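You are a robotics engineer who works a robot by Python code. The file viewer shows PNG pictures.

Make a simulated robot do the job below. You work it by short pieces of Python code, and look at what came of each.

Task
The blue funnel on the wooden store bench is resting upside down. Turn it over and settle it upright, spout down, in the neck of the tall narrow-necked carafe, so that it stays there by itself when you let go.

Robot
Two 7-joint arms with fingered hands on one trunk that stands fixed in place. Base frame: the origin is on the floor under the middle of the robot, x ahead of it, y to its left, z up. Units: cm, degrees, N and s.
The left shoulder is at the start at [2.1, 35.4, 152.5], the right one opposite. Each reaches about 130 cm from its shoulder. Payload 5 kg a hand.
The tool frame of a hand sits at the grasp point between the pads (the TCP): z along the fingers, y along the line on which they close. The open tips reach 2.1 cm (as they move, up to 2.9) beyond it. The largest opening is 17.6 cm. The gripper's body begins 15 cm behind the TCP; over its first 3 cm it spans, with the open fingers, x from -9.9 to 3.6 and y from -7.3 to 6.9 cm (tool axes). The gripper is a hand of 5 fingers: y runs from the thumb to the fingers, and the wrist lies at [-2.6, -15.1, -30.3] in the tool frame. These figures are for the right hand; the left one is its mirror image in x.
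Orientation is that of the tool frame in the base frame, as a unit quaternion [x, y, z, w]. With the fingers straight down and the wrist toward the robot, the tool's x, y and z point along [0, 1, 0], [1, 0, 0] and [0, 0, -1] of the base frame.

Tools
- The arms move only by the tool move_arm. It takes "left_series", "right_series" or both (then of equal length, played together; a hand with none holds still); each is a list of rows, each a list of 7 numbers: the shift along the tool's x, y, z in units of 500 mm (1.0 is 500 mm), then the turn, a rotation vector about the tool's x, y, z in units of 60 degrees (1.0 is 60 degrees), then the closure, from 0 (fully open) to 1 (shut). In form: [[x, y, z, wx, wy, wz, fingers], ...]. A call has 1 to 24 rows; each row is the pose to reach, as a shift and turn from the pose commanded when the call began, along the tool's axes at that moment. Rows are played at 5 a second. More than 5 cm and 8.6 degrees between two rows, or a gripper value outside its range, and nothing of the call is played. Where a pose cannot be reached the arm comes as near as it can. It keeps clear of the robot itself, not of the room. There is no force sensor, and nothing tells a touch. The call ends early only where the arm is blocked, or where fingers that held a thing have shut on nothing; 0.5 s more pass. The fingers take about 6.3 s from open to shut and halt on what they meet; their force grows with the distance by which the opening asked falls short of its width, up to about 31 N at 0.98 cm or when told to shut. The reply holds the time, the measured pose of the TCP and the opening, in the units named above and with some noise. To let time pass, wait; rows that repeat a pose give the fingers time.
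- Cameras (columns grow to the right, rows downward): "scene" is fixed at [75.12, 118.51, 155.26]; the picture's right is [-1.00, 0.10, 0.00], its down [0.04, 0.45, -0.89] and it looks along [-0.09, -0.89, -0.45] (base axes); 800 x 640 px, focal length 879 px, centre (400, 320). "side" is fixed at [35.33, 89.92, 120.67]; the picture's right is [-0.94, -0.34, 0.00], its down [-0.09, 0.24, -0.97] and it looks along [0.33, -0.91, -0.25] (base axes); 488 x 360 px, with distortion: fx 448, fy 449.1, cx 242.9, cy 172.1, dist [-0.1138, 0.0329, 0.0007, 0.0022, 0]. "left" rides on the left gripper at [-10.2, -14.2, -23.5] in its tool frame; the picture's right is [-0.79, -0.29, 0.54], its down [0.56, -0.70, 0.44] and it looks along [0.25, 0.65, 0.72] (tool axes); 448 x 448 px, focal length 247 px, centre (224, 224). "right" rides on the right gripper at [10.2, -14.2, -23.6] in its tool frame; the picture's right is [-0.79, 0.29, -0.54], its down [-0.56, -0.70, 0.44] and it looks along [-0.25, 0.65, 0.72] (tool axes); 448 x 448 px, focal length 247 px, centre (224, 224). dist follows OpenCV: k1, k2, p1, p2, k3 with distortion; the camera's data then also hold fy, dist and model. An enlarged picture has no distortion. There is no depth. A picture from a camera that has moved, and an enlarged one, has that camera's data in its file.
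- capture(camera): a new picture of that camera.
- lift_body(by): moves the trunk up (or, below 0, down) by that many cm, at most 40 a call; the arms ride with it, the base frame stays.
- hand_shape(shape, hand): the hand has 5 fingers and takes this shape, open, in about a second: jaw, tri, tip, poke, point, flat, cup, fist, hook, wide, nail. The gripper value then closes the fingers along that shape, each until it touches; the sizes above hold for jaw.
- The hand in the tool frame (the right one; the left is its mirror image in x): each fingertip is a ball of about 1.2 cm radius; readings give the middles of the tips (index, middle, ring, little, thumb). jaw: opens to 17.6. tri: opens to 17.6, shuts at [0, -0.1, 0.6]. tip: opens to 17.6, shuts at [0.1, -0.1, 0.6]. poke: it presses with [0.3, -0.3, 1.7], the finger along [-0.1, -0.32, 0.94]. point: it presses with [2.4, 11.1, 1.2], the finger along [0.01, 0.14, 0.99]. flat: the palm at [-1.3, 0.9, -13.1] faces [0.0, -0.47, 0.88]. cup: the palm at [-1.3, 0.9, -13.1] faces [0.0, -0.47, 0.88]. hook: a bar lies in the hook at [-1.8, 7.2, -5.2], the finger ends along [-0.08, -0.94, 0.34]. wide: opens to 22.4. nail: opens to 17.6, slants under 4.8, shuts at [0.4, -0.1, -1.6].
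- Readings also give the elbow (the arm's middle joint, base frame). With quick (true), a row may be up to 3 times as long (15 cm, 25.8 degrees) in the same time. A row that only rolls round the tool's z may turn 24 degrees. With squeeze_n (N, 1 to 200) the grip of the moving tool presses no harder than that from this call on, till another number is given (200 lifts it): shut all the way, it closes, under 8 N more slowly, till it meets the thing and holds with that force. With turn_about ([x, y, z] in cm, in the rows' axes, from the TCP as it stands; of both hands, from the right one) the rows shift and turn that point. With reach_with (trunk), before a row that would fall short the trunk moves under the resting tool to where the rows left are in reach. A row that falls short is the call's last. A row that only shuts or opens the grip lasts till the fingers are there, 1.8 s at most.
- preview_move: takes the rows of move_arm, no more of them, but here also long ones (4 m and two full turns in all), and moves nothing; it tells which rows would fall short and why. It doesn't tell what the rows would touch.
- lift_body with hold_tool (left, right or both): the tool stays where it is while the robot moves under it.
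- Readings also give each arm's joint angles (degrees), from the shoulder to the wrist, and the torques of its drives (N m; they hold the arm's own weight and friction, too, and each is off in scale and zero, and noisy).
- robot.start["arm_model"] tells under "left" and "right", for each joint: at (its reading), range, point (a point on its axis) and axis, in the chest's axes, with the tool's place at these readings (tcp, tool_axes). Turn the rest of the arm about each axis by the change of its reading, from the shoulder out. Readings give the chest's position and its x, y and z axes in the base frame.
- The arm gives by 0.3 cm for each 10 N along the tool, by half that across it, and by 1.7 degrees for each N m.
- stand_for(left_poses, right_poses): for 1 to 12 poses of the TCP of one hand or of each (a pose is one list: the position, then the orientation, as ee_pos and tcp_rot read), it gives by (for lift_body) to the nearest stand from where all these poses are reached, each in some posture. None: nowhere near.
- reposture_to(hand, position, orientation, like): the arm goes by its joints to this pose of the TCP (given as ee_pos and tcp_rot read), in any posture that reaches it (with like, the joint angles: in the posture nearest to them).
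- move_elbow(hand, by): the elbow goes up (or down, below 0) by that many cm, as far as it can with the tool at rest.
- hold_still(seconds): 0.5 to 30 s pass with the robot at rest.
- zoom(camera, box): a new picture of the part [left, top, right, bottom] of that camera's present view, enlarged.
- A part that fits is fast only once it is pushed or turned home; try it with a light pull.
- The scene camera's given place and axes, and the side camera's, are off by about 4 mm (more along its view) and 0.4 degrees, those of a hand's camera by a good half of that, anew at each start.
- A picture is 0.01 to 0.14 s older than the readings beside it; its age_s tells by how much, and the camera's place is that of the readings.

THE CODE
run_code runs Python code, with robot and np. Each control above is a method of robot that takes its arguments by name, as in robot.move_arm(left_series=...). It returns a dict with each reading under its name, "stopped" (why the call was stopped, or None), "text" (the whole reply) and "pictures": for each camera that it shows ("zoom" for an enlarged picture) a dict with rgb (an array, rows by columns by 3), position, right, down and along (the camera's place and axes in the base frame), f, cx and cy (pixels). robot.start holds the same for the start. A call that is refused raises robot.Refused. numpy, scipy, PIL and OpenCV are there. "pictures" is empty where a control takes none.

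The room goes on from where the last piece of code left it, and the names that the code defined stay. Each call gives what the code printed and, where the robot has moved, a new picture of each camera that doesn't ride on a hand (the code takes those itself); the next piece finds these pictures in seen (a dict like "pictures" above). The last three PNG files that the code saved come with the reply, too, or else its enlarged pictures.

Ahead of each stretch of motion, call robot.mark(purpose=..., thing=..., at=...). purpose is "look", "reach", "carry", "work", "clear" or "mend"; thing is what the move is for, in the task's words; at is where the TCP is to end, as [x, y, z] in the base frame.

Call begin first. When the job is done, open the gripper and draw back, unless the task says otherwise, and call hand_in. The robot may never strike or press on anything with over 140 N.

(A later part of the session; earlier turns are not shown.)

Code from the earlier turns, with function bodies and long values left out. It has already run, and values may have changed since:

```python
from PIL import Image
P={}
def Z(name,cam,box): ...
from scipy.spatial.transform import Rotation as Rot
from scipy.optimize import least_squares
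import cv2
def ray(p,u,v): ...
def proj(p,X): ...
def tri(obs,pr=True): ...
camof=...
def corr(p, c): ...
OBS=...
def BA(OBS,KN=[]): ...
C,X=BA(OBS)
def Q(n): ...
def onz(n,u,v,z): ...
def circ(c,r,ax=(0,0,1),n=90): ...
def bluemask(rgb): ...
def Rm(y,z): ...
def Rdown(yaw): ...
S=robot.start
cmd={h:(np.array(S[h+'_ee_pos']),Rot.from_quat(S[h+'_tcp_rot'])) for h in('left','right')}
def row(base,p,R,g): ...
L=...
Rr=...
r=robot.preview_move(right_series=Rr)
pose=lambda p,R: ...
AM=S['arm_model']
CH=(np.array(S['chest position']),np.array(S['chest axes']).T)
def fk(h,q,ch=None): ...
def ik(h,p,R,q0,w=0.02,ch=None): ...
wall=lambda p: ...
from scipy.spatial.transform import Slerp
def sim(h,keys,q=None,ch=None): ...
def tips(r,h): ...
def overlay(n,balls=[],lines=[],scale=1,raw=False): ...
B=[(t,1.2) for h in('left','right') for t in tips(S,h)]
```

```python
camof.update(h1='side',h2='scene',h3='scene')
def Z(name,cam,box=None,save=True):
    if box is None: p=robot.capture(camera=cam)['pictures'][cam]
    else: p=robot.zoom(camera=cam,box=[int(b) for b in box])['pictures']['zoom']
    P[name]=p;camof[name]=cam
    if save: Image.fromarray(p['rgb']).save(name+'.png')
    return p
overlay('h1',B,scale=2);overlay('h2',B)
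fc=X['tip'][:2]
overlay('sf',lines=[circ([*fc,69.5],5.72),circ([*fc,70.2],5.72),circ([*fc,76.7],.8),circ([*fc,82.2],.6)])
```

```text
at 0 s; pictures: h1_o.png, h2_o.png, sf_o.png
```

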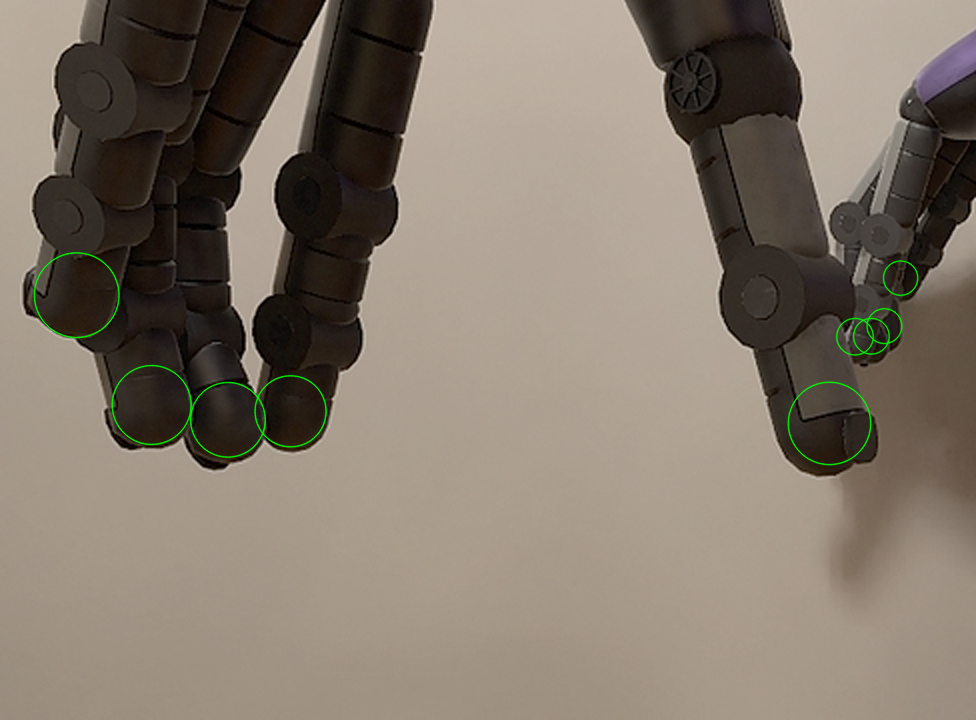

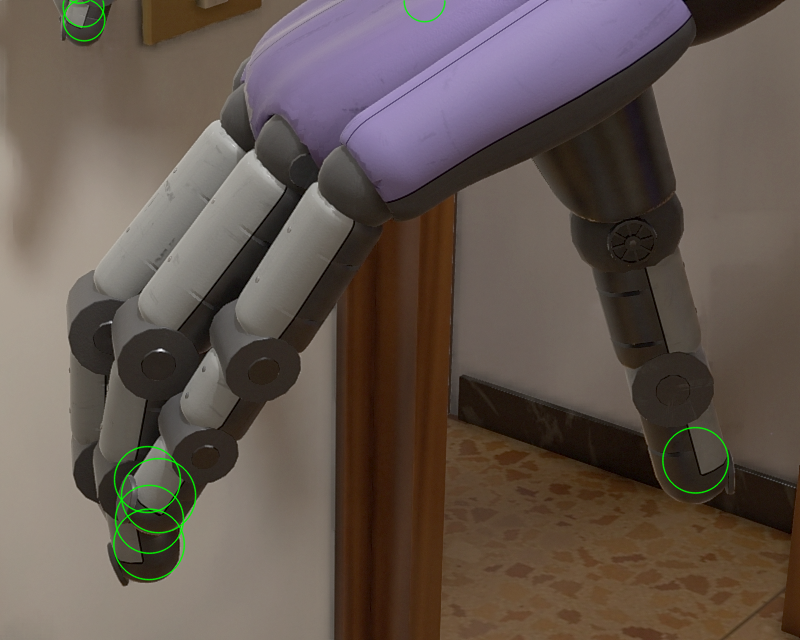

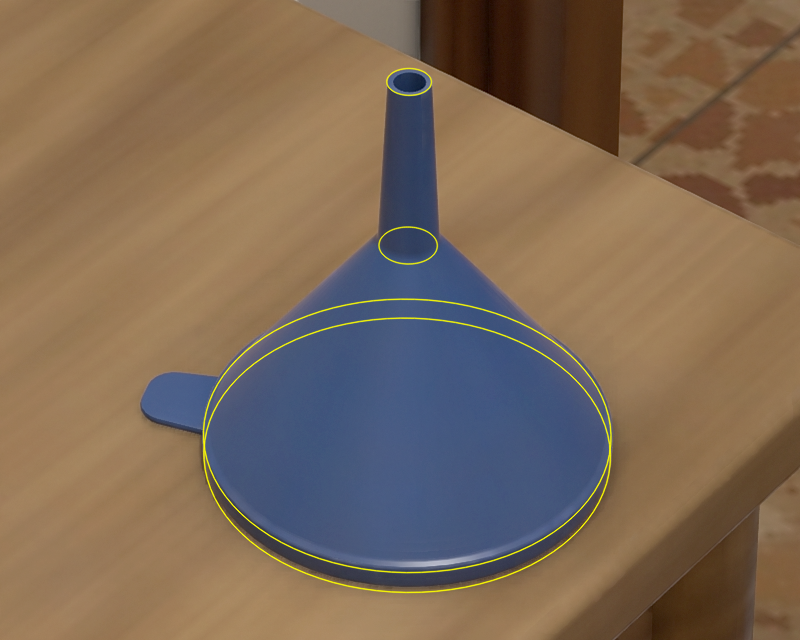

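```python
from scipy.interpolate import CubicSpline, PchipInterpolator
def bez(pts,s):
    pts=[np.array(p,float) for p in pts]
    while len(pts)>1: pts=[a+(b-a)*s for a,b in zip(pts,pts[1:])]
    return pts[0]
sm=lambda s:(lambda u:u*u*(3-2*u))(np.clip(s,0,1))
ease=lambda s:0.35*s+0.65*sm(s)
grip={'left':0.,'right':0.}
def path(h,ctrl,R1,g1,n,rw=(0,1),gw=(0,1),start=None):
    p0,R0,g0=start or (*cmd[h],grip[h]);sl=Slerp([0,1],Rot.concatenate([R0,R1]));out=[]
    for i in range(1,n+1):
        t=i/n
        out.append((bez([p0]+list(ctrl),ease(t)),sl(float(np.clip(ease(np.clip((t-rw[0])/(rw[1]-rw[0]),0,1)),0,1))),g0+(g1-g0)*np.clip((t-gw[0])/(gw[1]-gw[0]),0,1)))
    return out
def steps(h,tr):
    ps=[cmd[h][0]]+[t[0] for t in tr];Rs=[cmd[h][1]]+[t[1] for t in tr]
    return round(max(np.linalg.norm(a-b) for a,b in zip(ps,ps[1:])),2),round(max(np.degrees((a.inv()*b).magnitude()) for a,b in zip(Rs,Rs[1:])),2)
def show(r,hs=('left','right')):
    print('clock',r['clock'],'stopped',r['stopped'],'chest',r['chest position'])
    for h in hs: print(h,*[f"{k}={r[h+'_'+k]}" for k in('ee_pos','tcp_rot','opening','fingertips','joint angles','elbow')],sep='\n   ')
def go(preview=False,**kw):
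    global last
    trs={h:kw.pop(h) for h in('left','right') if h in kw}
    a={h+'_series':[[float(v) for v in row(cmd[h],*t)] for t in tr] for h,tr in trs.items()}
    if preview:
        print({h:steps(h,tr) for h,tr in trs.items()});t=robot.preview_move(**a)['text'];print(t);return t
    r=robot.move_arm(**a,**kw);last=r
    for h,tr in trs.items(): cmd[h]=(np.array(tr[-1][0]),tr[-1][1]);grip[h]=tr[-1][2]
    if r['stopped']: print(r['text'])
    show(r,list(trs));return r
az,el=np.radians(20),np.radians(15)
fw=np.array([np.cos(az),np.sin(az),0]);AX=np.array([-np.sin(az)*np.cos(el),np.cos(az)*np.cos(el),np.sin(el)]);up=np.cross(fw,AX)
RH=Rm(fw*np.cos(.26)-up*np.sin(.26),AX);LH=Rm(fw,-AX);pH=np.array([61,21,100.])
sim('right',[([64.1,20.2,88],Rdown(42)),([64.1,20.2,78.5],Rdown(42)),([64.1,20.2,85],Rdown(42)),(pH,RH)])
sim('left',[(pH+AX*16,LH),(pH+AX*9,LH),([84.5,14.3,107],Rdown(-10)),([84.5,14.3,94],Rdown(-10))])
tr=path('right',[[62,8,113],[64.1,20.2,102],[64.1,20.2,86.5]],Rdown(42),.7,22,rw=(0,.9))
go(True,right=tr)
tri([('side',327,150),('scene',421,300)]) if 0 else None
# door frame edges, seen from two cameras (vertical lines)
def vline(a,b):
    (o1,d1),(o2,d2)=ray(Q(a[0]),*a[1:]),ray(Q(b[0]),*b[1:]);t=np.linalg.solve(np.c_[d1[:2],-d2[:2]],(o2-o1)[:2]);return (o1+t[0]*d1)[:2].round(1)
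print(vline(('side',322,200),('scene',420,400)),vline(('side',352,200),('scene',461,400)))
```

```text
right [64.1 20.2 88. ] q [ 40.   2. -68.  84.  21. -65.  29.] err 0.02 elbow [ 35. -34. 115.] wrist [ 55.   8. 118.] wall 19.0 35.0
right [64.1 20.2 78.5] q [ 37.   1. -70.  74.  18. -55.  28.] err 0.0 elbow [ 33. -32. 113.] wrist [ 55.   8. 109.] wall 22.0 35.0
right [64.1 20.2 85. ] q [ 39.   2. -69.  81.  20. -62.  28.] err 0.0 elbow [ 35. -33. 114.] wrist [ 55.   8. 115.] wall 20.0 35.0
right [ 61.  21. 100.] q [ 12.  -4. -25.  68. 104. -51.   6.] err 0.03 elbow [ 16. -31. 105.] wrist [ 57. -12.  93.] wall 35.0 20.0
left [ 55.71414257  35.52277394 104.14110472] q [-16.  -1.  31. 117.  78. -65.  10.] err 0.02 elbow [ -9.  36. 104.] wrist [ 31.  58. 109.] wall 100.0 87.0
left [ 58.02670519  29.16906034 102.32937141] q [-15.  -6.  25. 116.  72. -61.   9.] err 0.0 elbow [ -8.  32. 103.] wrist [ 34.  52. 108.] wall 96.0 81.0
left [ 84.5  14.3 107. ] q [ 35.   1. -20.  93.   6. -89.  12.] err 0.02 elbow [ 34.  35. 113.] wrist [ 70.  20. 137.] wall 69.0 32.0
left [84.5 14.3 94. ] q [ 29.   2. -21.  86.   4. -76.  12.] err 0.0 elbow [ 29.  36. 110.] wrist [ 70.  19. 124.] wall 73.0 32.0
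{'right': (np.float64(2.87), np.float64(2.81))}
every row is in reach
right fingertips at the last pose, as now bent (base frame): [[70.7, 27.8, 85.9], [72.7, 25.6, 85.8], [74.7, 23.5, 86.5], [76.3, 21.3, 89.7], [56.5, 13.5, 86.1]]
[ 56.4 -43.1] [ 47.3 -43.6]
at 0 s; pictures: scene, side
```

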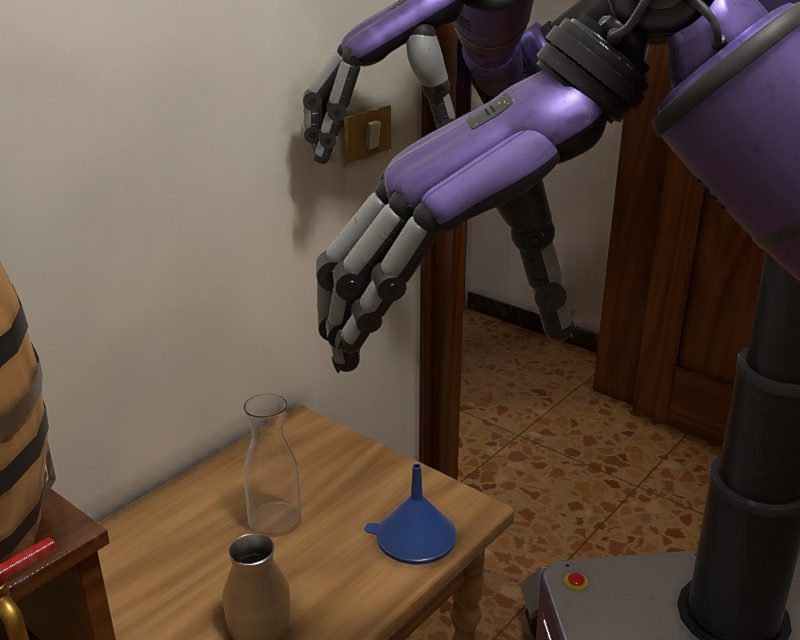

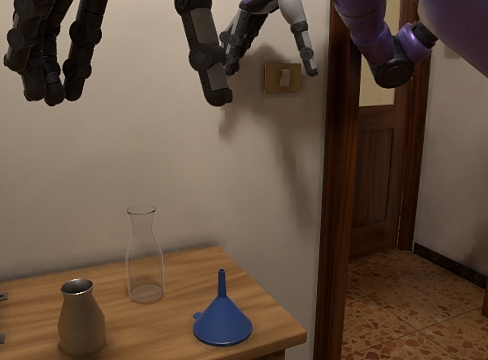

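```python
Z('w1','side',[300,0,460,120]);Z('w2','scene',[400,0,560,128]);Z('w3','right',[110,330,400,448])
for n in['w1','w2','w3']:
    im=(255*(P[n]['rgb']/255.)**.5).astype(np.uint8)
    s=1 if n=='w2' else 2
    Image.fromarray(im).resize((im.shape[1]*s,im.shape[0]*s),Image.LANCZOS).save(n+'.png')
```

```text
at 0 s; pictures: w1.png, w2.png, w3.png
```

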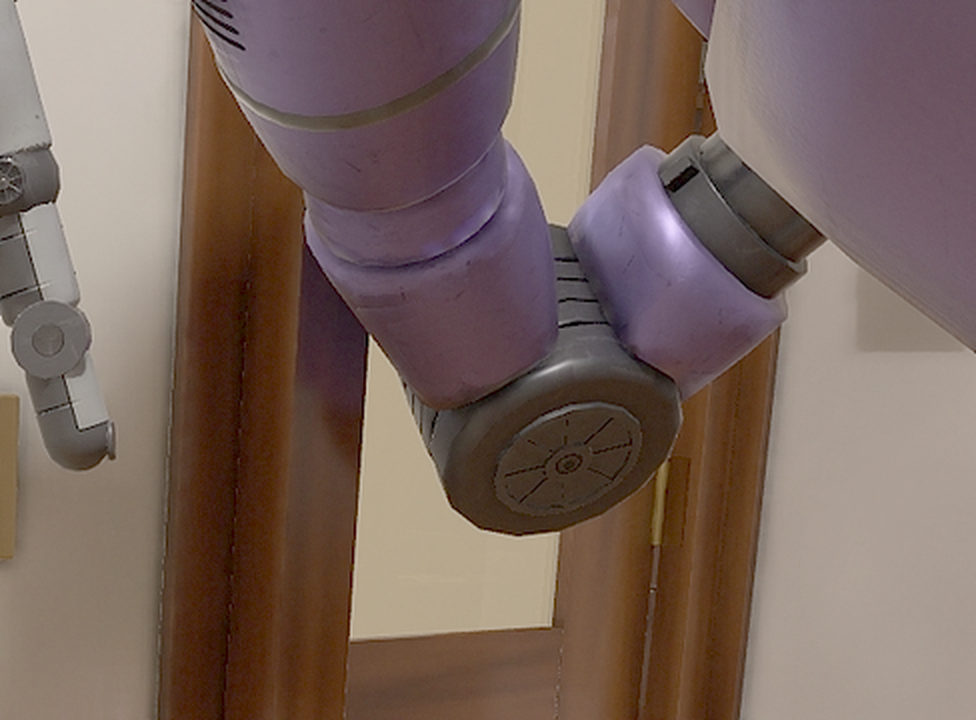

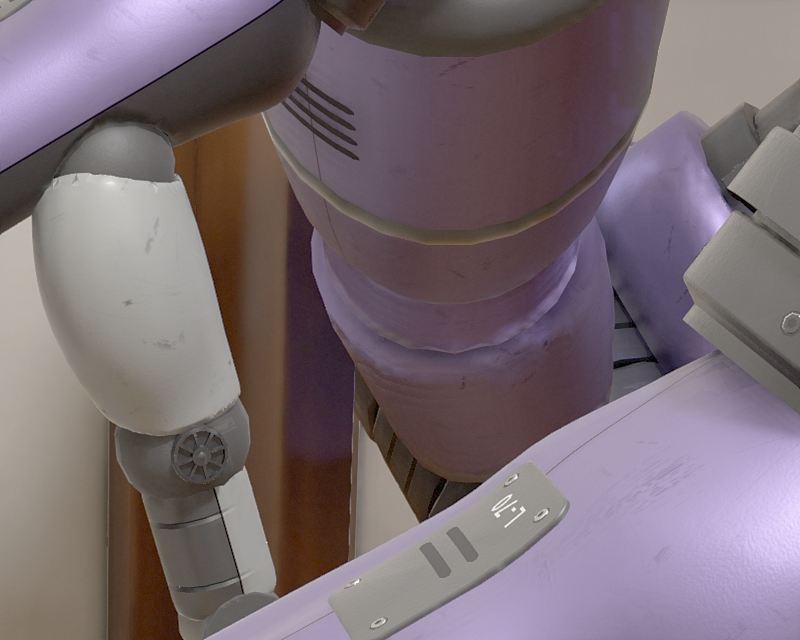

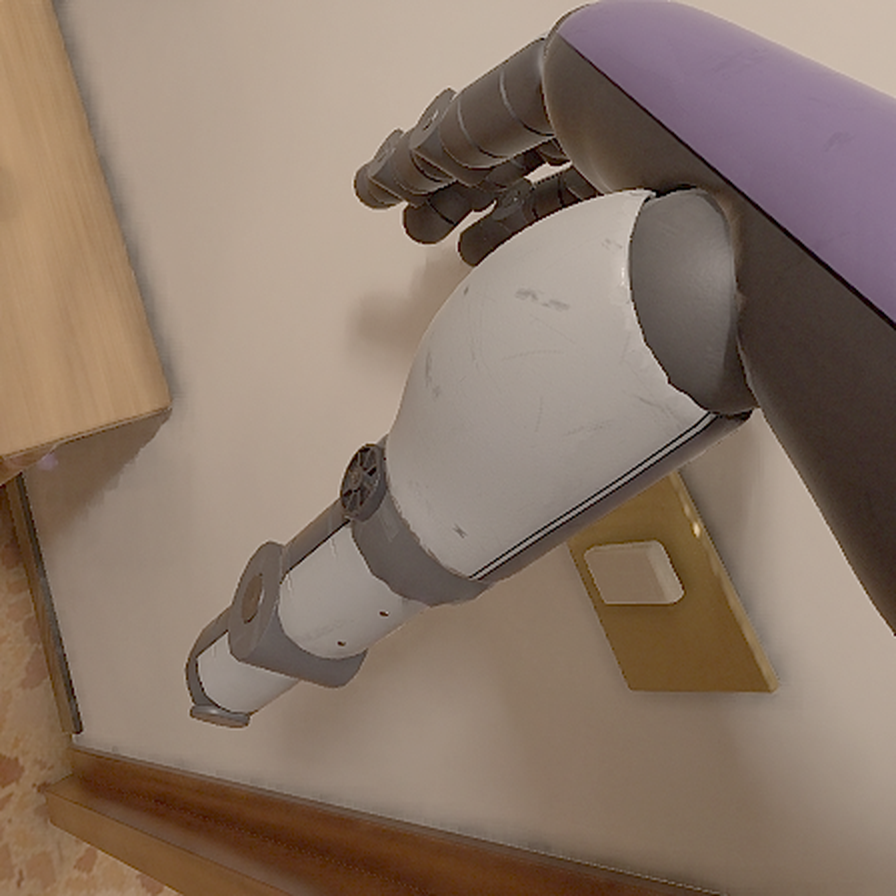

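```python
J=[onz('w3',u/2,v/2,0)[:2] for u,v in[(72,745),(45,788),(48,818)]];print(np.round(J,1))
print(vline(('w1',352/2,600/2),('w2',352,450)),vline(('w1',165/2,600/2),('w2',108,500)))
J=np.array(J+[vline(('w1',352/2,600/2),('w2',352,450))])
def clr(pts):
    seg=np.r_[np.linspace(pts[1],pts[3],12),np.linspace(pts[3],pts[5],20)]
    return np.min(np.linalg.norm(seg[:,None,:2]-J[None],axis=2))
def swiv(pts):
    s,e,w=pts[1],pts[3],pts[5];n=(w-s)/np.linalg.norm(w-s);d=np.array([0,0,-1.]);d=d-n*(d@n);d/=np.linalg.norm(d)
    return np.degrees(np.arctan2((e-s)@np.cross(n,d),(e-s)@d))
def iks(h,p,R,q0,sw):
    rg=np.array(AM[h]['range']);q0=np.clip(q0,rg[:,0]+.01,rg[:,1]-.01)
    def f(q):
        pp,RR,pts=fk(h,q);return np.r_[pp-p,np.degrees((RR*R.inv()).as_rotvec()),.3*(swiv(pts)-sw)]
    return least_squares(f,q0,bounds=(rg[:,0],rg[:,1]),max_nfev=30).x
def simtr(h,tr,r,n=None):
    q0=np.array(r[h+'_joint angles']);p,R,pts=fk(h,q0);off=p-cmd[h][0];sw=swiv(pts)
    print('start',clr(pts).round(1),'swivel',sw.round())
    for mode in(0,1):
        q=q0;cs=[]
        for t in tr[:n]:
            q=iks(h,t[0]+off,t[1],q,sw) if mode else ik(h,t[0]+off,t[1],q)[0]
            pts=fk(h,q)[2];cs.append(clr(pts))
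        print(['minq','swivel'][mode],np.round(cs,1),pts[3].round(),q.round())
simtr('right',tr,S)
tr2=path('right',[[54,0,108],[62,20.2,101],[64.1,20.2,86.5]],Rdown(42),.7,22,rw=(.25,1))
simtr('right',tr2,S)
go(True,right=tr2)
```

```text
[[ 56.4 -42.4]
 [ 50.6 -41.4]
 [ 47.7 -43.6]]
[ 47.1 -45.1] [ 56.4 -43.8]
start 7.9 swivel -42.0
minq [ 7.5  7.6  7.8  8.   8.2  8.5  8.9  9.4 10.  10.6 11.2 11.8 12.4 12.9
 13.3 13.7 14.  14.4 14.6 14.9 15.2 15.5] [ 35. -34. 115.] [ 40.   3. -70.  85.  20. -64.  31.]
swivel [ 7.7  7.9  8.   8.2  8.4  8.7  9.1  9.7 10.3 10.9 11.6 12.3 12.9 13.5
 14.1 14.6 15.  15.4 15.8 16.1 16.4 16.6] [ 34. -34. 114.] [ 39.   2. -68.  85.  19. -65.  29.]
start 7.9 swivel -42.0
minq [ 7.2  7.5  7.9  8.3  8.8  9.3  9.6 10.  10.5 11.  11.5 11.8 12.2 12.5
 12.8 13.  13.1 13.2 13.2 13.2 13.2 13.1] [ 38. -35. 117.] [ 44.   4. -75.  85.  23. -63.  36.]
swivel [ 7.8  8.3  8.8  9.3  9.9 10.4 10.8 11.3 11.8 12.3 12.8 13.4 13.9 14.4
 14.9 15.3 15.6 15.9 16.2 16.4 16.5 16.6] [ 34. -34. 114.] [ 39.   2. -68.  85.  19. -65.  29.]
{'right': (np.float64(2.97), np.float64(3.37))}
every row is in reach
right fingertips at the last pose, as now bent (base frame): [[70.7, 27.8, 85.9], [72.7, 25.6, 85.8], [74.7, 23.5, 86.5], [76.3, 21.3, 89.7], [56.5, 13.5, 86.1]]
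at 0 s; pictures: scene, side
```

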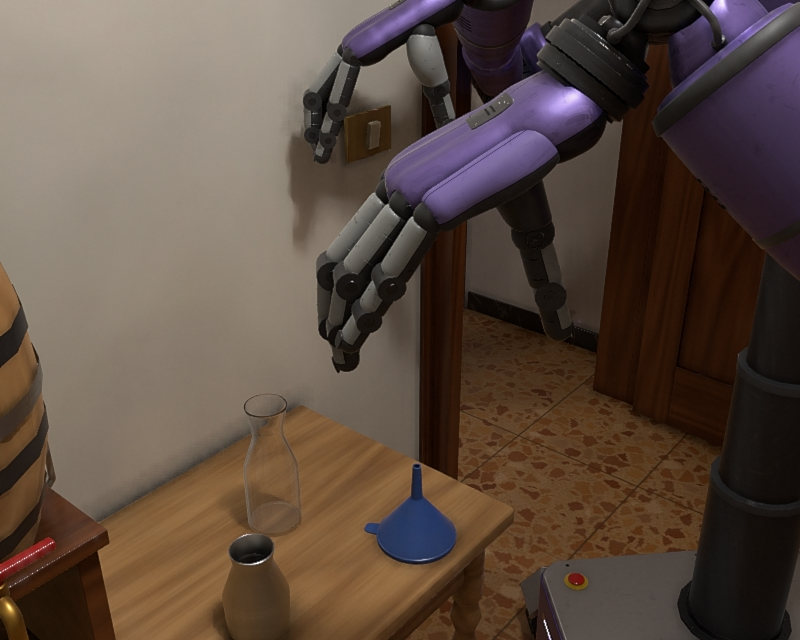

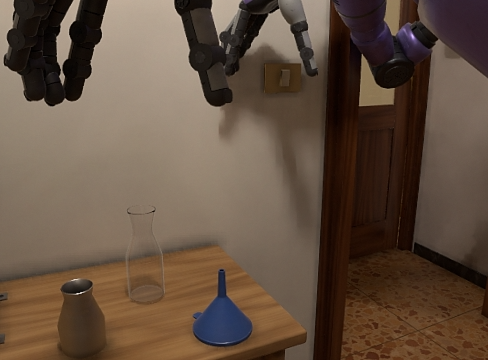

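```python
robot.mark(purpose='reach',thing='blue funnel',at=[64.1,20.2,78.7])
r=robot.hand_shape(shape='tri',hand='right');show(r,['right'])
tr2=path('right',[[55,-1,108],[62.5,20.2,101],[64.1,20.2,86.0]],Rdown(42),.68,22,rw=(.2,.95))
r=go(right=tr2)
def zat(name,cam,Xc,half,save=True):
    p=Z(name+'_full',cam,None,False);q=Q(name+'_full')
    u=proj(q,Xc)[0];s=half*q['f']/((np.array(Xc)-q['position'])@q['along'])
    H,W=p['rgb'].shape[:2]
    b=[max(0,u[0]-s),max(0,u[1]-s),min(W,u[0]+s),min(H,u[1]+s)]
    return Z(name,cam,b,save)
r1=r
B=[(t,1.2) for t in tips(r,'right')]
for n,c in[('a_s','scene'),('a_d','side'),('a_r','right')]:
    zat(n,c,[64.1,20.2,84],8,False);overlay(n,B,[circ([*fc,82.2],.6),circ([*fc,76.7],.8)],scale=1 if c=='scene' else 2)
```

```text
clock 0.9 stopped None chest [2.05, 0.07, 152.45]
right
   ee_pos=[65.26, -11.58, 118.05]
   tcp_rot=[0.708, 0.707, -0.001, 0.001]
   opening=17.44
   fingertips=[[1.43, 9.93, 0.63], [-1.41, 9.99, 0.71], [-4.38, -1.2, -8.91], [-6.38, -1.65, -9.83], [-0.02, -10.1, 0.37]]
   joint angles=[44.9, 18.4, -45.9, 125.2, 19.7, -115.5, 54.9]
   elbow=[37.77, -48.52, 120.1]
clock 6.5 stopped None chest [2.24, -0.1, 152.47]
right
   ee_pos=[64.2, 20.18, 86.06]
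   tcp_rot=[0.408, 0.913, 0.002, -0.001]
   opening=5.55
   fingertips=[[1.46, 4.01, 0.69], [-1.5, 4.12, 0.71], [-4.31, -1.23, -9.68], [-6.38, -1.37, -10.86], [-0.02, -4.18, 0.48]]
   joint angles=[42.7, 3.6, -73.9, 84.9, 20.9, -62.4, 34.7]
   elbow=[36.72, -35.15, 116.2]
at 6 s; pictures: scene, side, a_s_o.png, a_d_o.png, a_r_o.png
```

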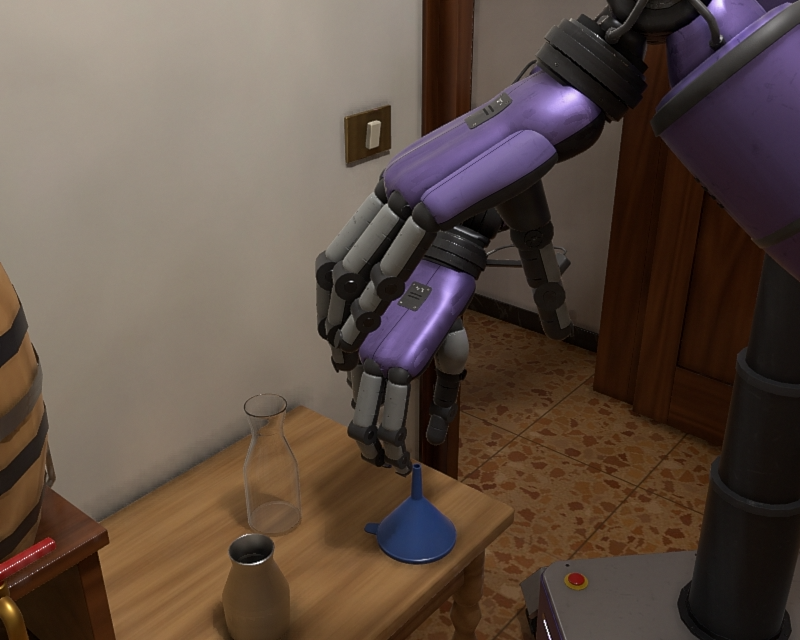

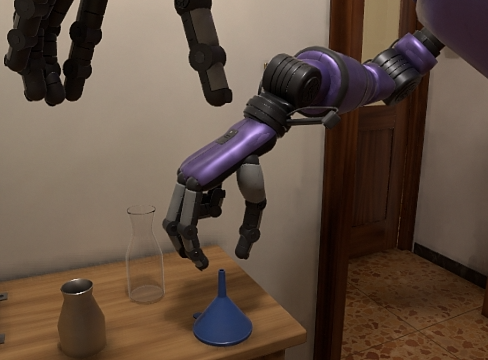

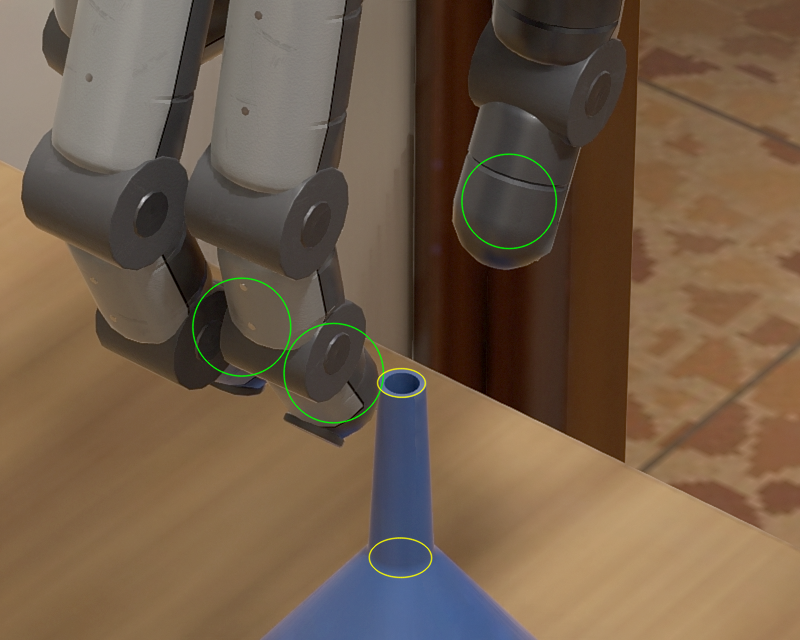

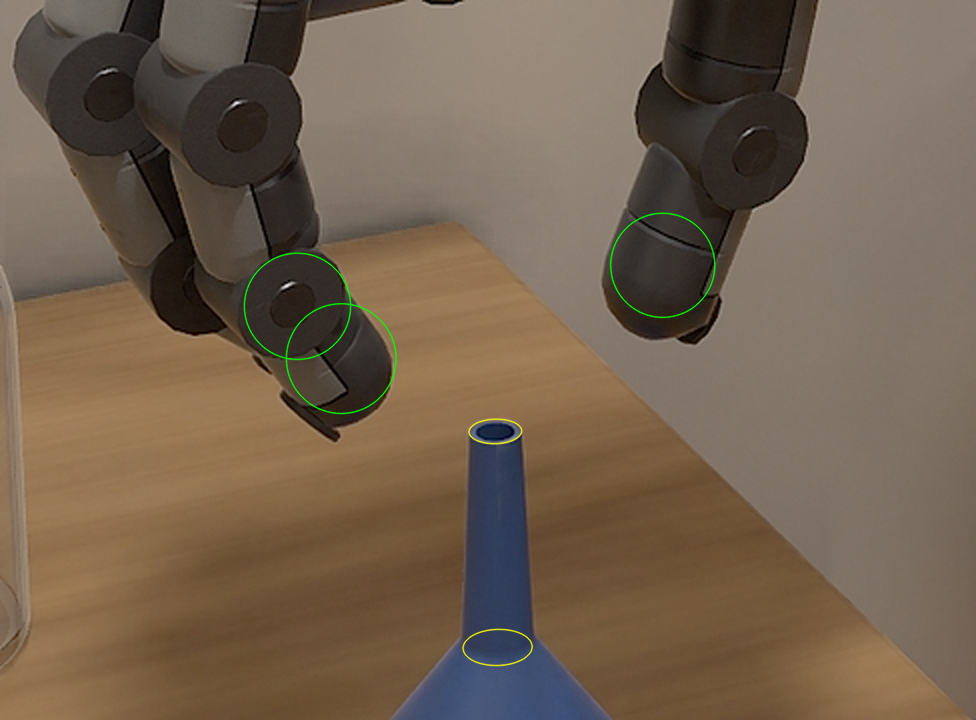

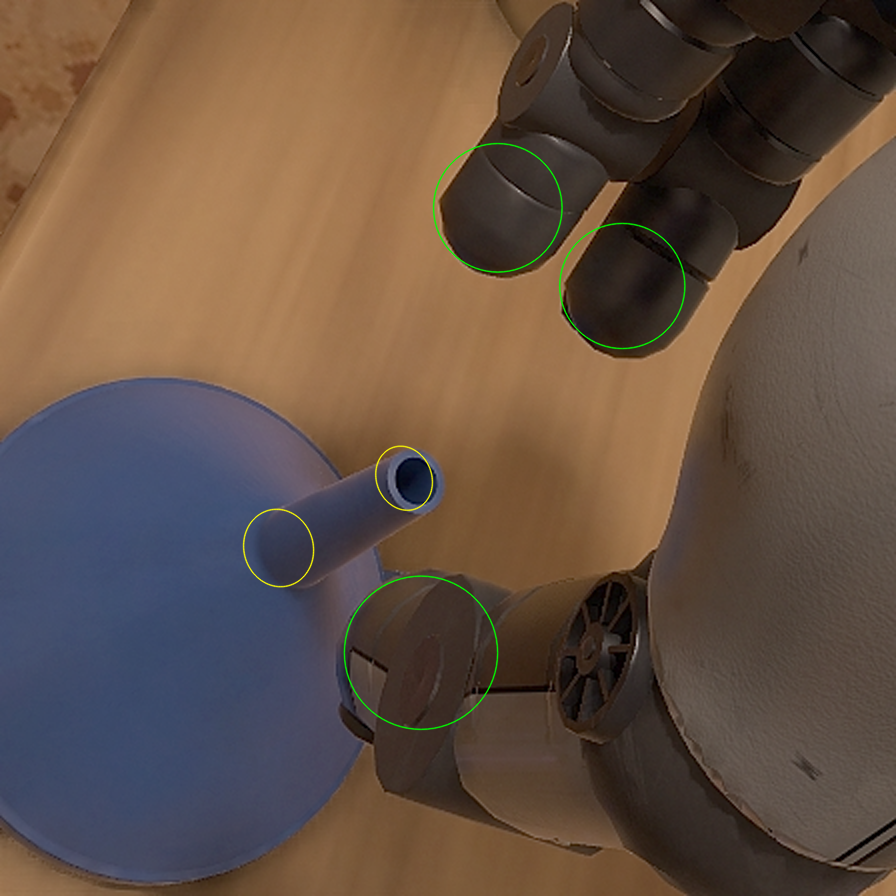

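```python
OBS['tip'].append(('a_r',208,241))
T=tips(r1,'right');TL=tips(S,'left')
KN=[('a_r',251,106.5,T[0],.15),('a_r',313,146.5,T[1],.15),('a_d',169,185,T[0],.2),('a_s',327,386,T[0],.2),('h1',146,208,TL[0],.2),('h1',114.5,213,TL[1],.2)]
C,X=BA(OBS,KN)
fc=X['tip'][:2];ztip=X['tip'][2]
Rg=Rdown(42);pg=np.r_[fc,ztip-3.3]-Rg.apply([0,.3,0])-np.array([.05,0,0]);print(pg)
tr=path('right',[[pg[0],pg[1],84],pg],Rg,.84,7)
r=go(right=tr+[(pg,Rg,.92),(pg,Rg,1.)],squeeze_n=12)
r2=r
for n,c in[('b_s','scene'),('b_d','side'),('b_r','right')]: zat(n,c,[64.1,20.2,77],9)
```

```text
cost 5.6835961013775105
scene [-0.12  0.12  0.42 -0.23 -0.29  0.11]
side [-0.02 -0.05  0.43  0.1   0.23 -0.14]
left [-0.05  0.06 -0.18 -0.08 -0.04  0.02]
right [ 0.   -0.11  0.08  0.07  0.07  0.01]
tip [64.11 20.17 82.5 ] [0.09 0.08 0.13]
rim [84.41 14.34 89.91] [0.12 0.11 0.13]
tab [71.33 17.36 70.19] [0.13 0.13 0.18]
corner [ 80.88 -17.15  69.65] [0.25 0.37 0.38]
jug [85.8  34.16 82.07] [0.17 0.17 0.2 ]
[63.8411978  19.97404774 79.1991041 ]
clock 10.4 stopped None chest [2.24, -0.1, 152.52]
right
   ee_pos=[63.83, 20.08, 79.27]
   tcp_rot=[0.408, 0.913, 0.002, -0.001]
   opening=0.78
   fingertips=[[1.56, 1.33, 0.72], [-1.58, 1.45, 0.59], [-4.28, -1.2, -10.58], [-6.36, -1.38, -11.69], [-0.01, -1.61, 0.46]]
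   joint angles=[39.8, 2.9, -75.5, 78.6, 18.2, -55.7, 34.6]
   elbow=[34.65, -34.46, 114.37]
at 10 s; pictures: scene, side, b_s.png, b_d.png, b_r.png
```

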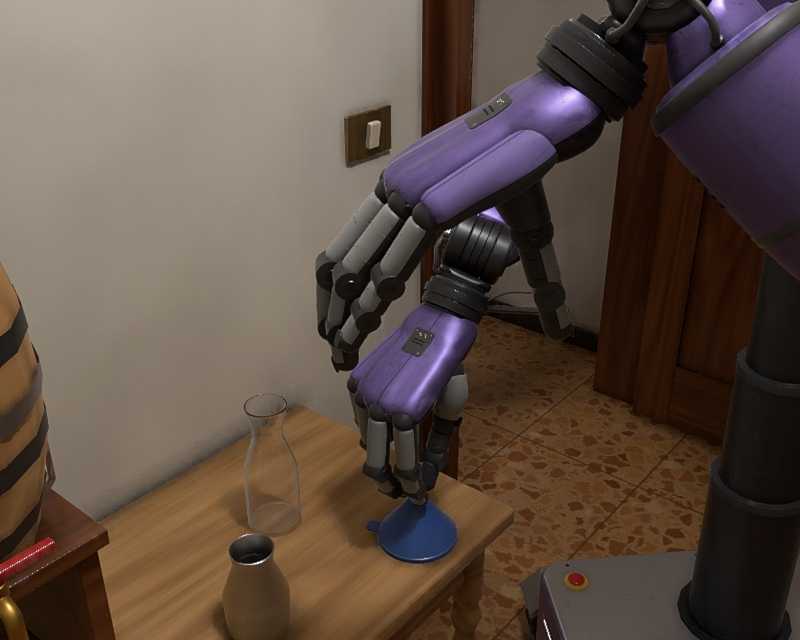

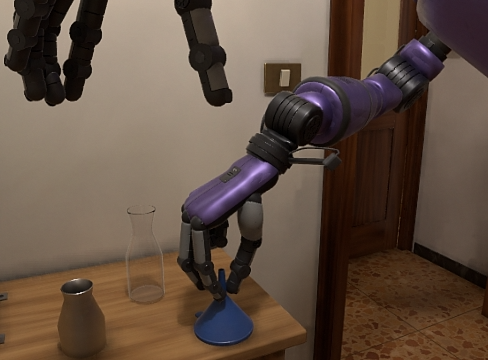

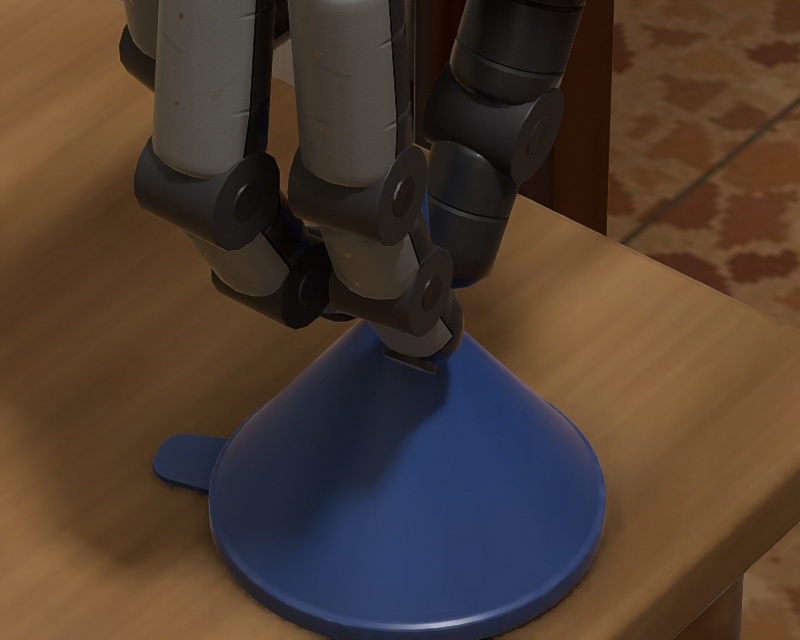

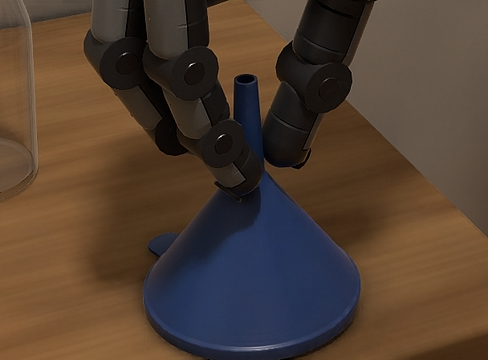

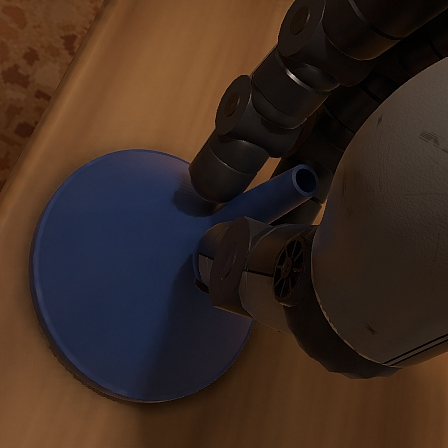

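```python
from scipy import ndimage as ndi
# funnel model: s along the axis from the mouth plane toward the spout
def fmodel(c,a,n=72):
    return [circ(c+a*s,r,a,n) for s,r in[(0,5.70),(.55,5.70),(.7,5.55),(7.0,.80),(12.5,.59)]]
def edgepts(n):
    rgb=cv2.GaussianBlur(P[n]['rgb'],(0,0),.8).astype(float)
    bl=(rgb[...,2]-rgb[...,0])/(rgb.sum(2)+15)
    m=bl>-.03
    core=ndi.binary_opening(bl>.10,iterations=2)
    near=ndi.distance_transform_edt(~core)<5
    bg=ndi.binary_opening((bl<-.07)&(rgb.sum(2)>95),iterations=2)
    nb=ndi.distance_transform_edt(~bg)<4
    e=m&~ndi.binary_erosion(m,border_value=1)&near&nb
    v,u=np.nonzero(e);pts=np.c_[u,v]+.5
    return pts[::max(1,len(pts)//150)]
def sdpoly(H,pts):
    H=cv2.convexHull(H.astype(np.float32))
    return np.array([-cv2.pointPolygonTest(H,(float(a),float(b)),True) for a,b in pts])
def fitf(ns,c0,a0,tipobs=[]):
    E={n:edgepts(n) for n in ns};QQ={n:Q(n) for n in ns}
    a0=np.array(a0,float);e1=np.cross(a0,[1,.2,.1]);e1/=np.linalg.norm(e1);e2=np.cross(a0,e1)
    def un(x):
        a=a0+(x[3]*e1+x[4]*e2)*.1;return np.array(c0)+x[:3],a/np.linalg.norm(a)
    def f(x):
        c,a=un(x);M=fmodel(c,a);r=[]
        for n in ns:
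            q=QQ[n];k=((c-q['position'])@q['along'])/q['f']
            if len(E[n])==0: continue
            d=np.minimum(sdpoly(proj(q,np.vstack(M[:4])),E[n]),sdpoly(proj(q,np.vstack(M[3:])),E[n]))
            r+=list(d*k)
        for n,u,v in tipobs:
            q=Q(n);k=((c-q['position'])@q['along'])/q['f'];r+=list((proj(q,c+a*12.5)[0]-[u,v])*k)*15
        return np.array(r)
    def jac(x):
        return np.array([(f(x+d)-f(x-d))/.02 for d in np.eye(5)*.01]).T
    x=np.zeros(5)
    for fs in(.5,.08): x=least_squares(f,x,jac,loss='cauchy',f_scale=fs).x
    c,a=un(x);print('fit',c.round(2),a.round(3),'med',np.median(abs(f(x))).round(3),{n:len(E[n]) for n in ns});return c,a
def intool(r,h,c,a):
    R=Rot.from_quat(r[h+'_tcp_rot']).inv();ct,at=R.apply(c-np.array(r[h+'_ee_pos'])),R.apply(a);print('in',h,ct.round(2),at.round(3));return ct,at
fitf(['sf','df','lf','rf'],np.r_[fc,70],[0,0,1])
c,a=fitf(['b_s','b_d','b_r'],np.r_[fc,70],[0,0,1],[('b_d',245.5,78.5),('b_r',305.5,180.5)])
ct,at=intool(r2,'right',c,a)
az,el=np.radians(13),np.radians(15)
fw=np.array([np.cos(az),np.sin(az),0]);AX=np.array([-np.sin(az)*np.cos(el),np.cos(az)*np.cos(el),np.sin(el)]);up=np.cross(fw,AX)
RH=Rm(fw*np.cos(.26)-up*np.sin(.26),AX);LH=Rm(fw,-AX);pH=np.array([64,17,98.])
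trR=path('right',[pg+[0,0,10],pH+[0,1,-5],pH],RH,1.,24,rw=(.12,1))
trL=path('left',[pH+AX*24+[0,0,3],pH+AX*15.5],LH,.17,24)
simtr('right',trR,r2);simtr('left',trL,r2)
go(True,right=trR,left=trL)
q=np.array(r2['right_joint angles'])
for t in trR:
    q=ik('right',t[0]+[-1.2,0,1],t[1],q)[0];print(q.round(),fk('right',q)[2][[3,5]].round().tolist())
```

```text
fit [64.16 20.16 70.11] [-0.01   0.004  1.   ] med 0.028 {'sf': 158, 'df': 188, 'lf': 164, 'rf': 150}
fit [64.05 20.12 70.39] [-0.001  0.033  0.999] med 0.063 {'b_s': 187, 'b_d': 200, 'b_r': 181}
in right [-0.15  0.16  8.88] [ 0.028  0.024 -0.999]
start 15.9 swivel -48.0
minq [15.7 15.4 15.2 14.7 14.3 14.  13.7 13.5 13.2 12.9 12.7 12.6 12.6 12.9
 13.5 14.4 15.4 16.3 17.3 18.3 19.3 20.1 20.9 21.5] [ 15. -36. 104.] [ 11.   2. -30.  71. 115. -42.   1.]
swivel [15.8 15.6 15.3 14.7 14.2 13.6 13.2 12.7 12.2 11.8 11.4 11.1 10.8 10.7
 10.7 10.9 11.1 11.5 12.1 12.6 13.2 13.7 14.3 14.8] [ 24. -46. 109.] [ 25.  16. -61.  71. 164. -28. -25.]
start 90.0 swivel 39.0
minq [90.4 90.8 90.8 90.8 90.8 90.8 90.8 90.8 90.8 90.8 90.8 90.8 90.8 90.8
 90.8 90.8 90.8 90.8 90.8 90.8 90.8 90.8 90.8 90.8] [ -5.  40. 103.] [-12.   3.  24. 110.  79. -64.   9.]
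swivel [90.4 90.8 90.8 90.8 90.8 90.8 90.8 90.8 90.8 90.8 90.8 90.8 90.8 90.8
 90.8 90.8 90.8 90.8 90.8 90.8 90.8 90.8 90.8 90.8] [ -9.  56. 108.] [-18.  24.   9. 110.  92. -41.  11.]
{'left': (np.float64(1.19), np.float64(4.19)), 'right': (np.float64(1.09), np.float64(6.98))}
every row is in reach
left fingertips at the last pose, as now bent (base frame): [[70.6, 33.0, 103.0], [70.4, 33.7, 100.1], [70.2, 35.1, 97.5], [69.1, 38.7, 95.7], [50.9, 29.0, 102.0]]
right fingertips at the last pose, as now bent (base frame): [[65.6, 17.8, 99.3], [64.7, 18.4, 96.3], [63.8, 7.6, 91.5], [63.3, 7.0, 89.4], [62.3, 17.0, 98.5]]
[ 40.   3. -75.  79.  20. -57.  34.] [[35.0, -34.0, 115.0], [53.0, 8.0, 111.0]]
[ 41.   3. -75.  80.  20. -57.  34.] [[35.0, -35.0, 115.0], [53.0, 8.0, 112.0]]
[ 41.   3. -75.  81.  20. -58.  34.] [[35.0, -35.0, 115.0], [53.0, 8.0, 113.0]]
[ 41.   4. -74.  82.  22. -58.  34.] [[36.0, -36.0, 115.0], [54.0, 7.0, 113.0]]
[ 41.   5. -72.  83.  25. -57.  34.] [[35.0, -36.0, 115.0], [55.0, 6.0, 114.0]]
[ 40.   6. -71.  84.  28. -56.  34.] [[35.0, -38.0, 115.0], [55.0, 4.0, 114.0]]
[ 40.   8. -69.  85.  31. -54.  34.] [[35.0, -39.0, 115.0], [56.0, 2.0, 115.0]]
[ 39.   9. -67.  85.  35. -52.  34.] [[34.0, -40.0, 114.0], [57.0, 0.0, 115.0]]
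[ 38.  10. -65.  85.  40. -49.  34.] [[34.0, -41.0, 114.0], [58.0, -2.0, 114.0]]
[ 37.  12. -63.  85.  45. -47.  33.] [[33.0, -42.0, 114.0], [59.0, -4.0, 114.0]]
[ 35.  13. -61.  85.  51. -44.  32.] [[32.0, -43.0, 113.0], [60.0, -6.0, 113.0]]
[ 34.  14. -59.  84.  58. -41.  30.] [[31.0, -44.0, 113.0], [60.0, -8.0, 111.0]]
[ 32.  14. -56.  83.  65. -38.  27.] [[30.0, -45.0, 112.0], [61.0, -10.0, 110.0]]
[ 30.  14. -54.  82.  72. -37.  23.] [[28.0, -45.0, 111.0], [61.0, -12.0, 108.0]]
[ 28.  14. -51.  81.  80. -36.  19.] [[27.0, -45.0, 110.0], [61.0, -13.0, 106.0]]
[ 25.  13. -48.  79.  87. -36.  15.] [[25.0, -44.0, 109.0], [60.0, -15.0, 104.0]]
[ 22.  12. -44.  78.  93. -36.  11.] [[23.0, -43.0, 108.0], [60.0, -15.0, 102.0]]
[ 20.  10. -41.  77.  98. -37.   8.] [[21.0, -42.0, 107.0], [59.0, -16.0, 100.0]]
[ 18.   9. -38.  75. 102. -38.   6.] [[20.0, -41.0, 106.0], [58.0, -16.0, 98.0]]
[ 16.   7. -36.  74. 106. -39.   4.] [[18.0, -39.0, 105.0], [57.0, -16.0, 96.0]]
[ 14.   6. -34.  73. 109. -40.   3.] [[17.0, -38.0, 105.0], [57.0, -16.0, 95.0]]
[ 13.   4. -32.  73. 111. -41.   3.] [[16.0, -37.0, 104.0], [56.0, -16.0, 94.0]]
[ 12.   3. -31.  72. 113. -41.   2.] [[15.0, -36.0, 104.0], [55.0, -15.0, 93.0]]
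[ 11.   2. -30.  72. 114. -41.   2.] [[15.0, -36.0, 104.0], [55.0, -15.0, 92.0]]
at 10 s; pictures: scene, side
```

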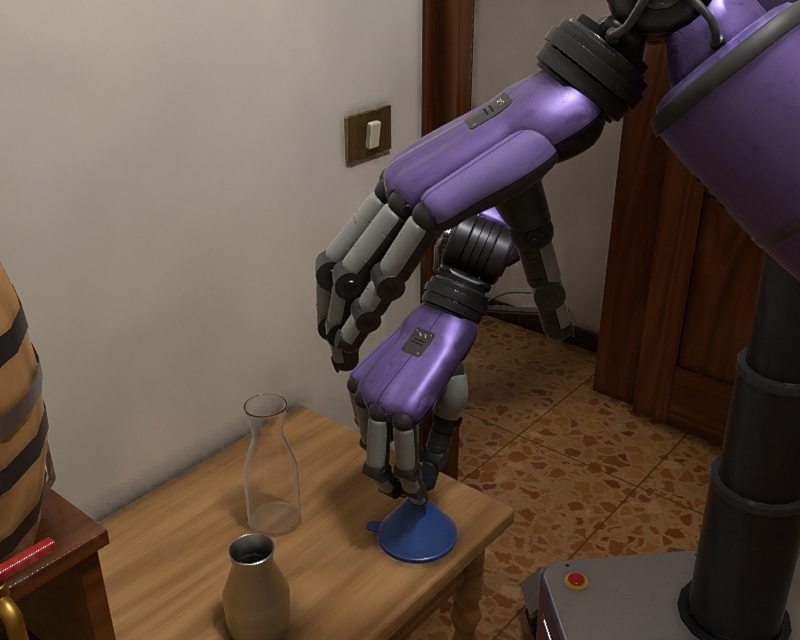

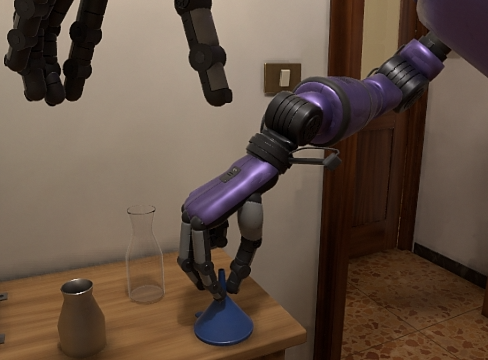

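```python
robot.mark(purpose='work',thing='blue funnel',at=pH.tolist())
r3=go(right=trR,left=trL)
c0=pH+RH.apply(ct);a0=RH.apply(at)
for n,c in[('c_s','scene'),('c_d','side'),('c_r','right'),('c_l','left')]: zat(n,c,c0+a0*3,11,False)
c,a=fitf(['c_s','c_d','c_r','c_l'],c0,a0);intool(r3,'right',c,a);intool(r3,'left',c,a)
B=[(t,1.2) for t in tips(r3,'left')]
for n in['c_s','c_r','c_l']: overlay(n,B,fmodel(c,a)[::3],scale=1 if n=='c_s' else 2)
```

```text
clock 16.4 stopped None chest [2.2, -0.09, 152.46]
left
   ee_pos=[60.64, 31.55, 102.01]
   tcp_rot=[0.494, 0.621, -0.377, 0.477]
   opening=14.82
   fingertips=[[-0.98, 8.51, 0.7], [1.88, 8.56, 0.66], [4.79, 8.66, 0.07], [7.52, 8.67, -2.7], [0.02, -8.65, 0.49]]
   joint angles=[-15.2, 12.4, 17.1, 110.3, 85.3, -53.6, 9.6]
   elbow=[-7.35, 47.01, 104.6]
right
   ee_pos=[63.84, 17.12, 98.08]
   tcp_rot=[-0.439, -0.422, -0.41, 0.68]
   opening=0.74
   fingertips=[[1.56, 1.33, 0.72], [-1.65, 1.38, 0.65], [-4.42, -0.72, -11.39], [-6.47, -0.96, -12.3], [-0.03, -1.78, 0.45]]
   joint angles=[11.4, 3.3, -31.5, 71.7, 116.7, -40.4, -0.2]
   elbow=[14.88, -36.25, 104.26]
fit [ 62.01  25.48 100.56] [ 0.237 -0.922 -0.307] med 0.038 {'c_s': 273, 'c_d': 101, 'c_r': 143, 'c_l': 175}
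in right [0.19 0.02 8.91] [-0.041  0.039 -0.998]
in left [-0.22 -0.05  6.39] [0.049 0.02  0.999]
at 16 s; pictures: scene, side, c_s_o.png, c_r_o.png, c_l_o.png
```

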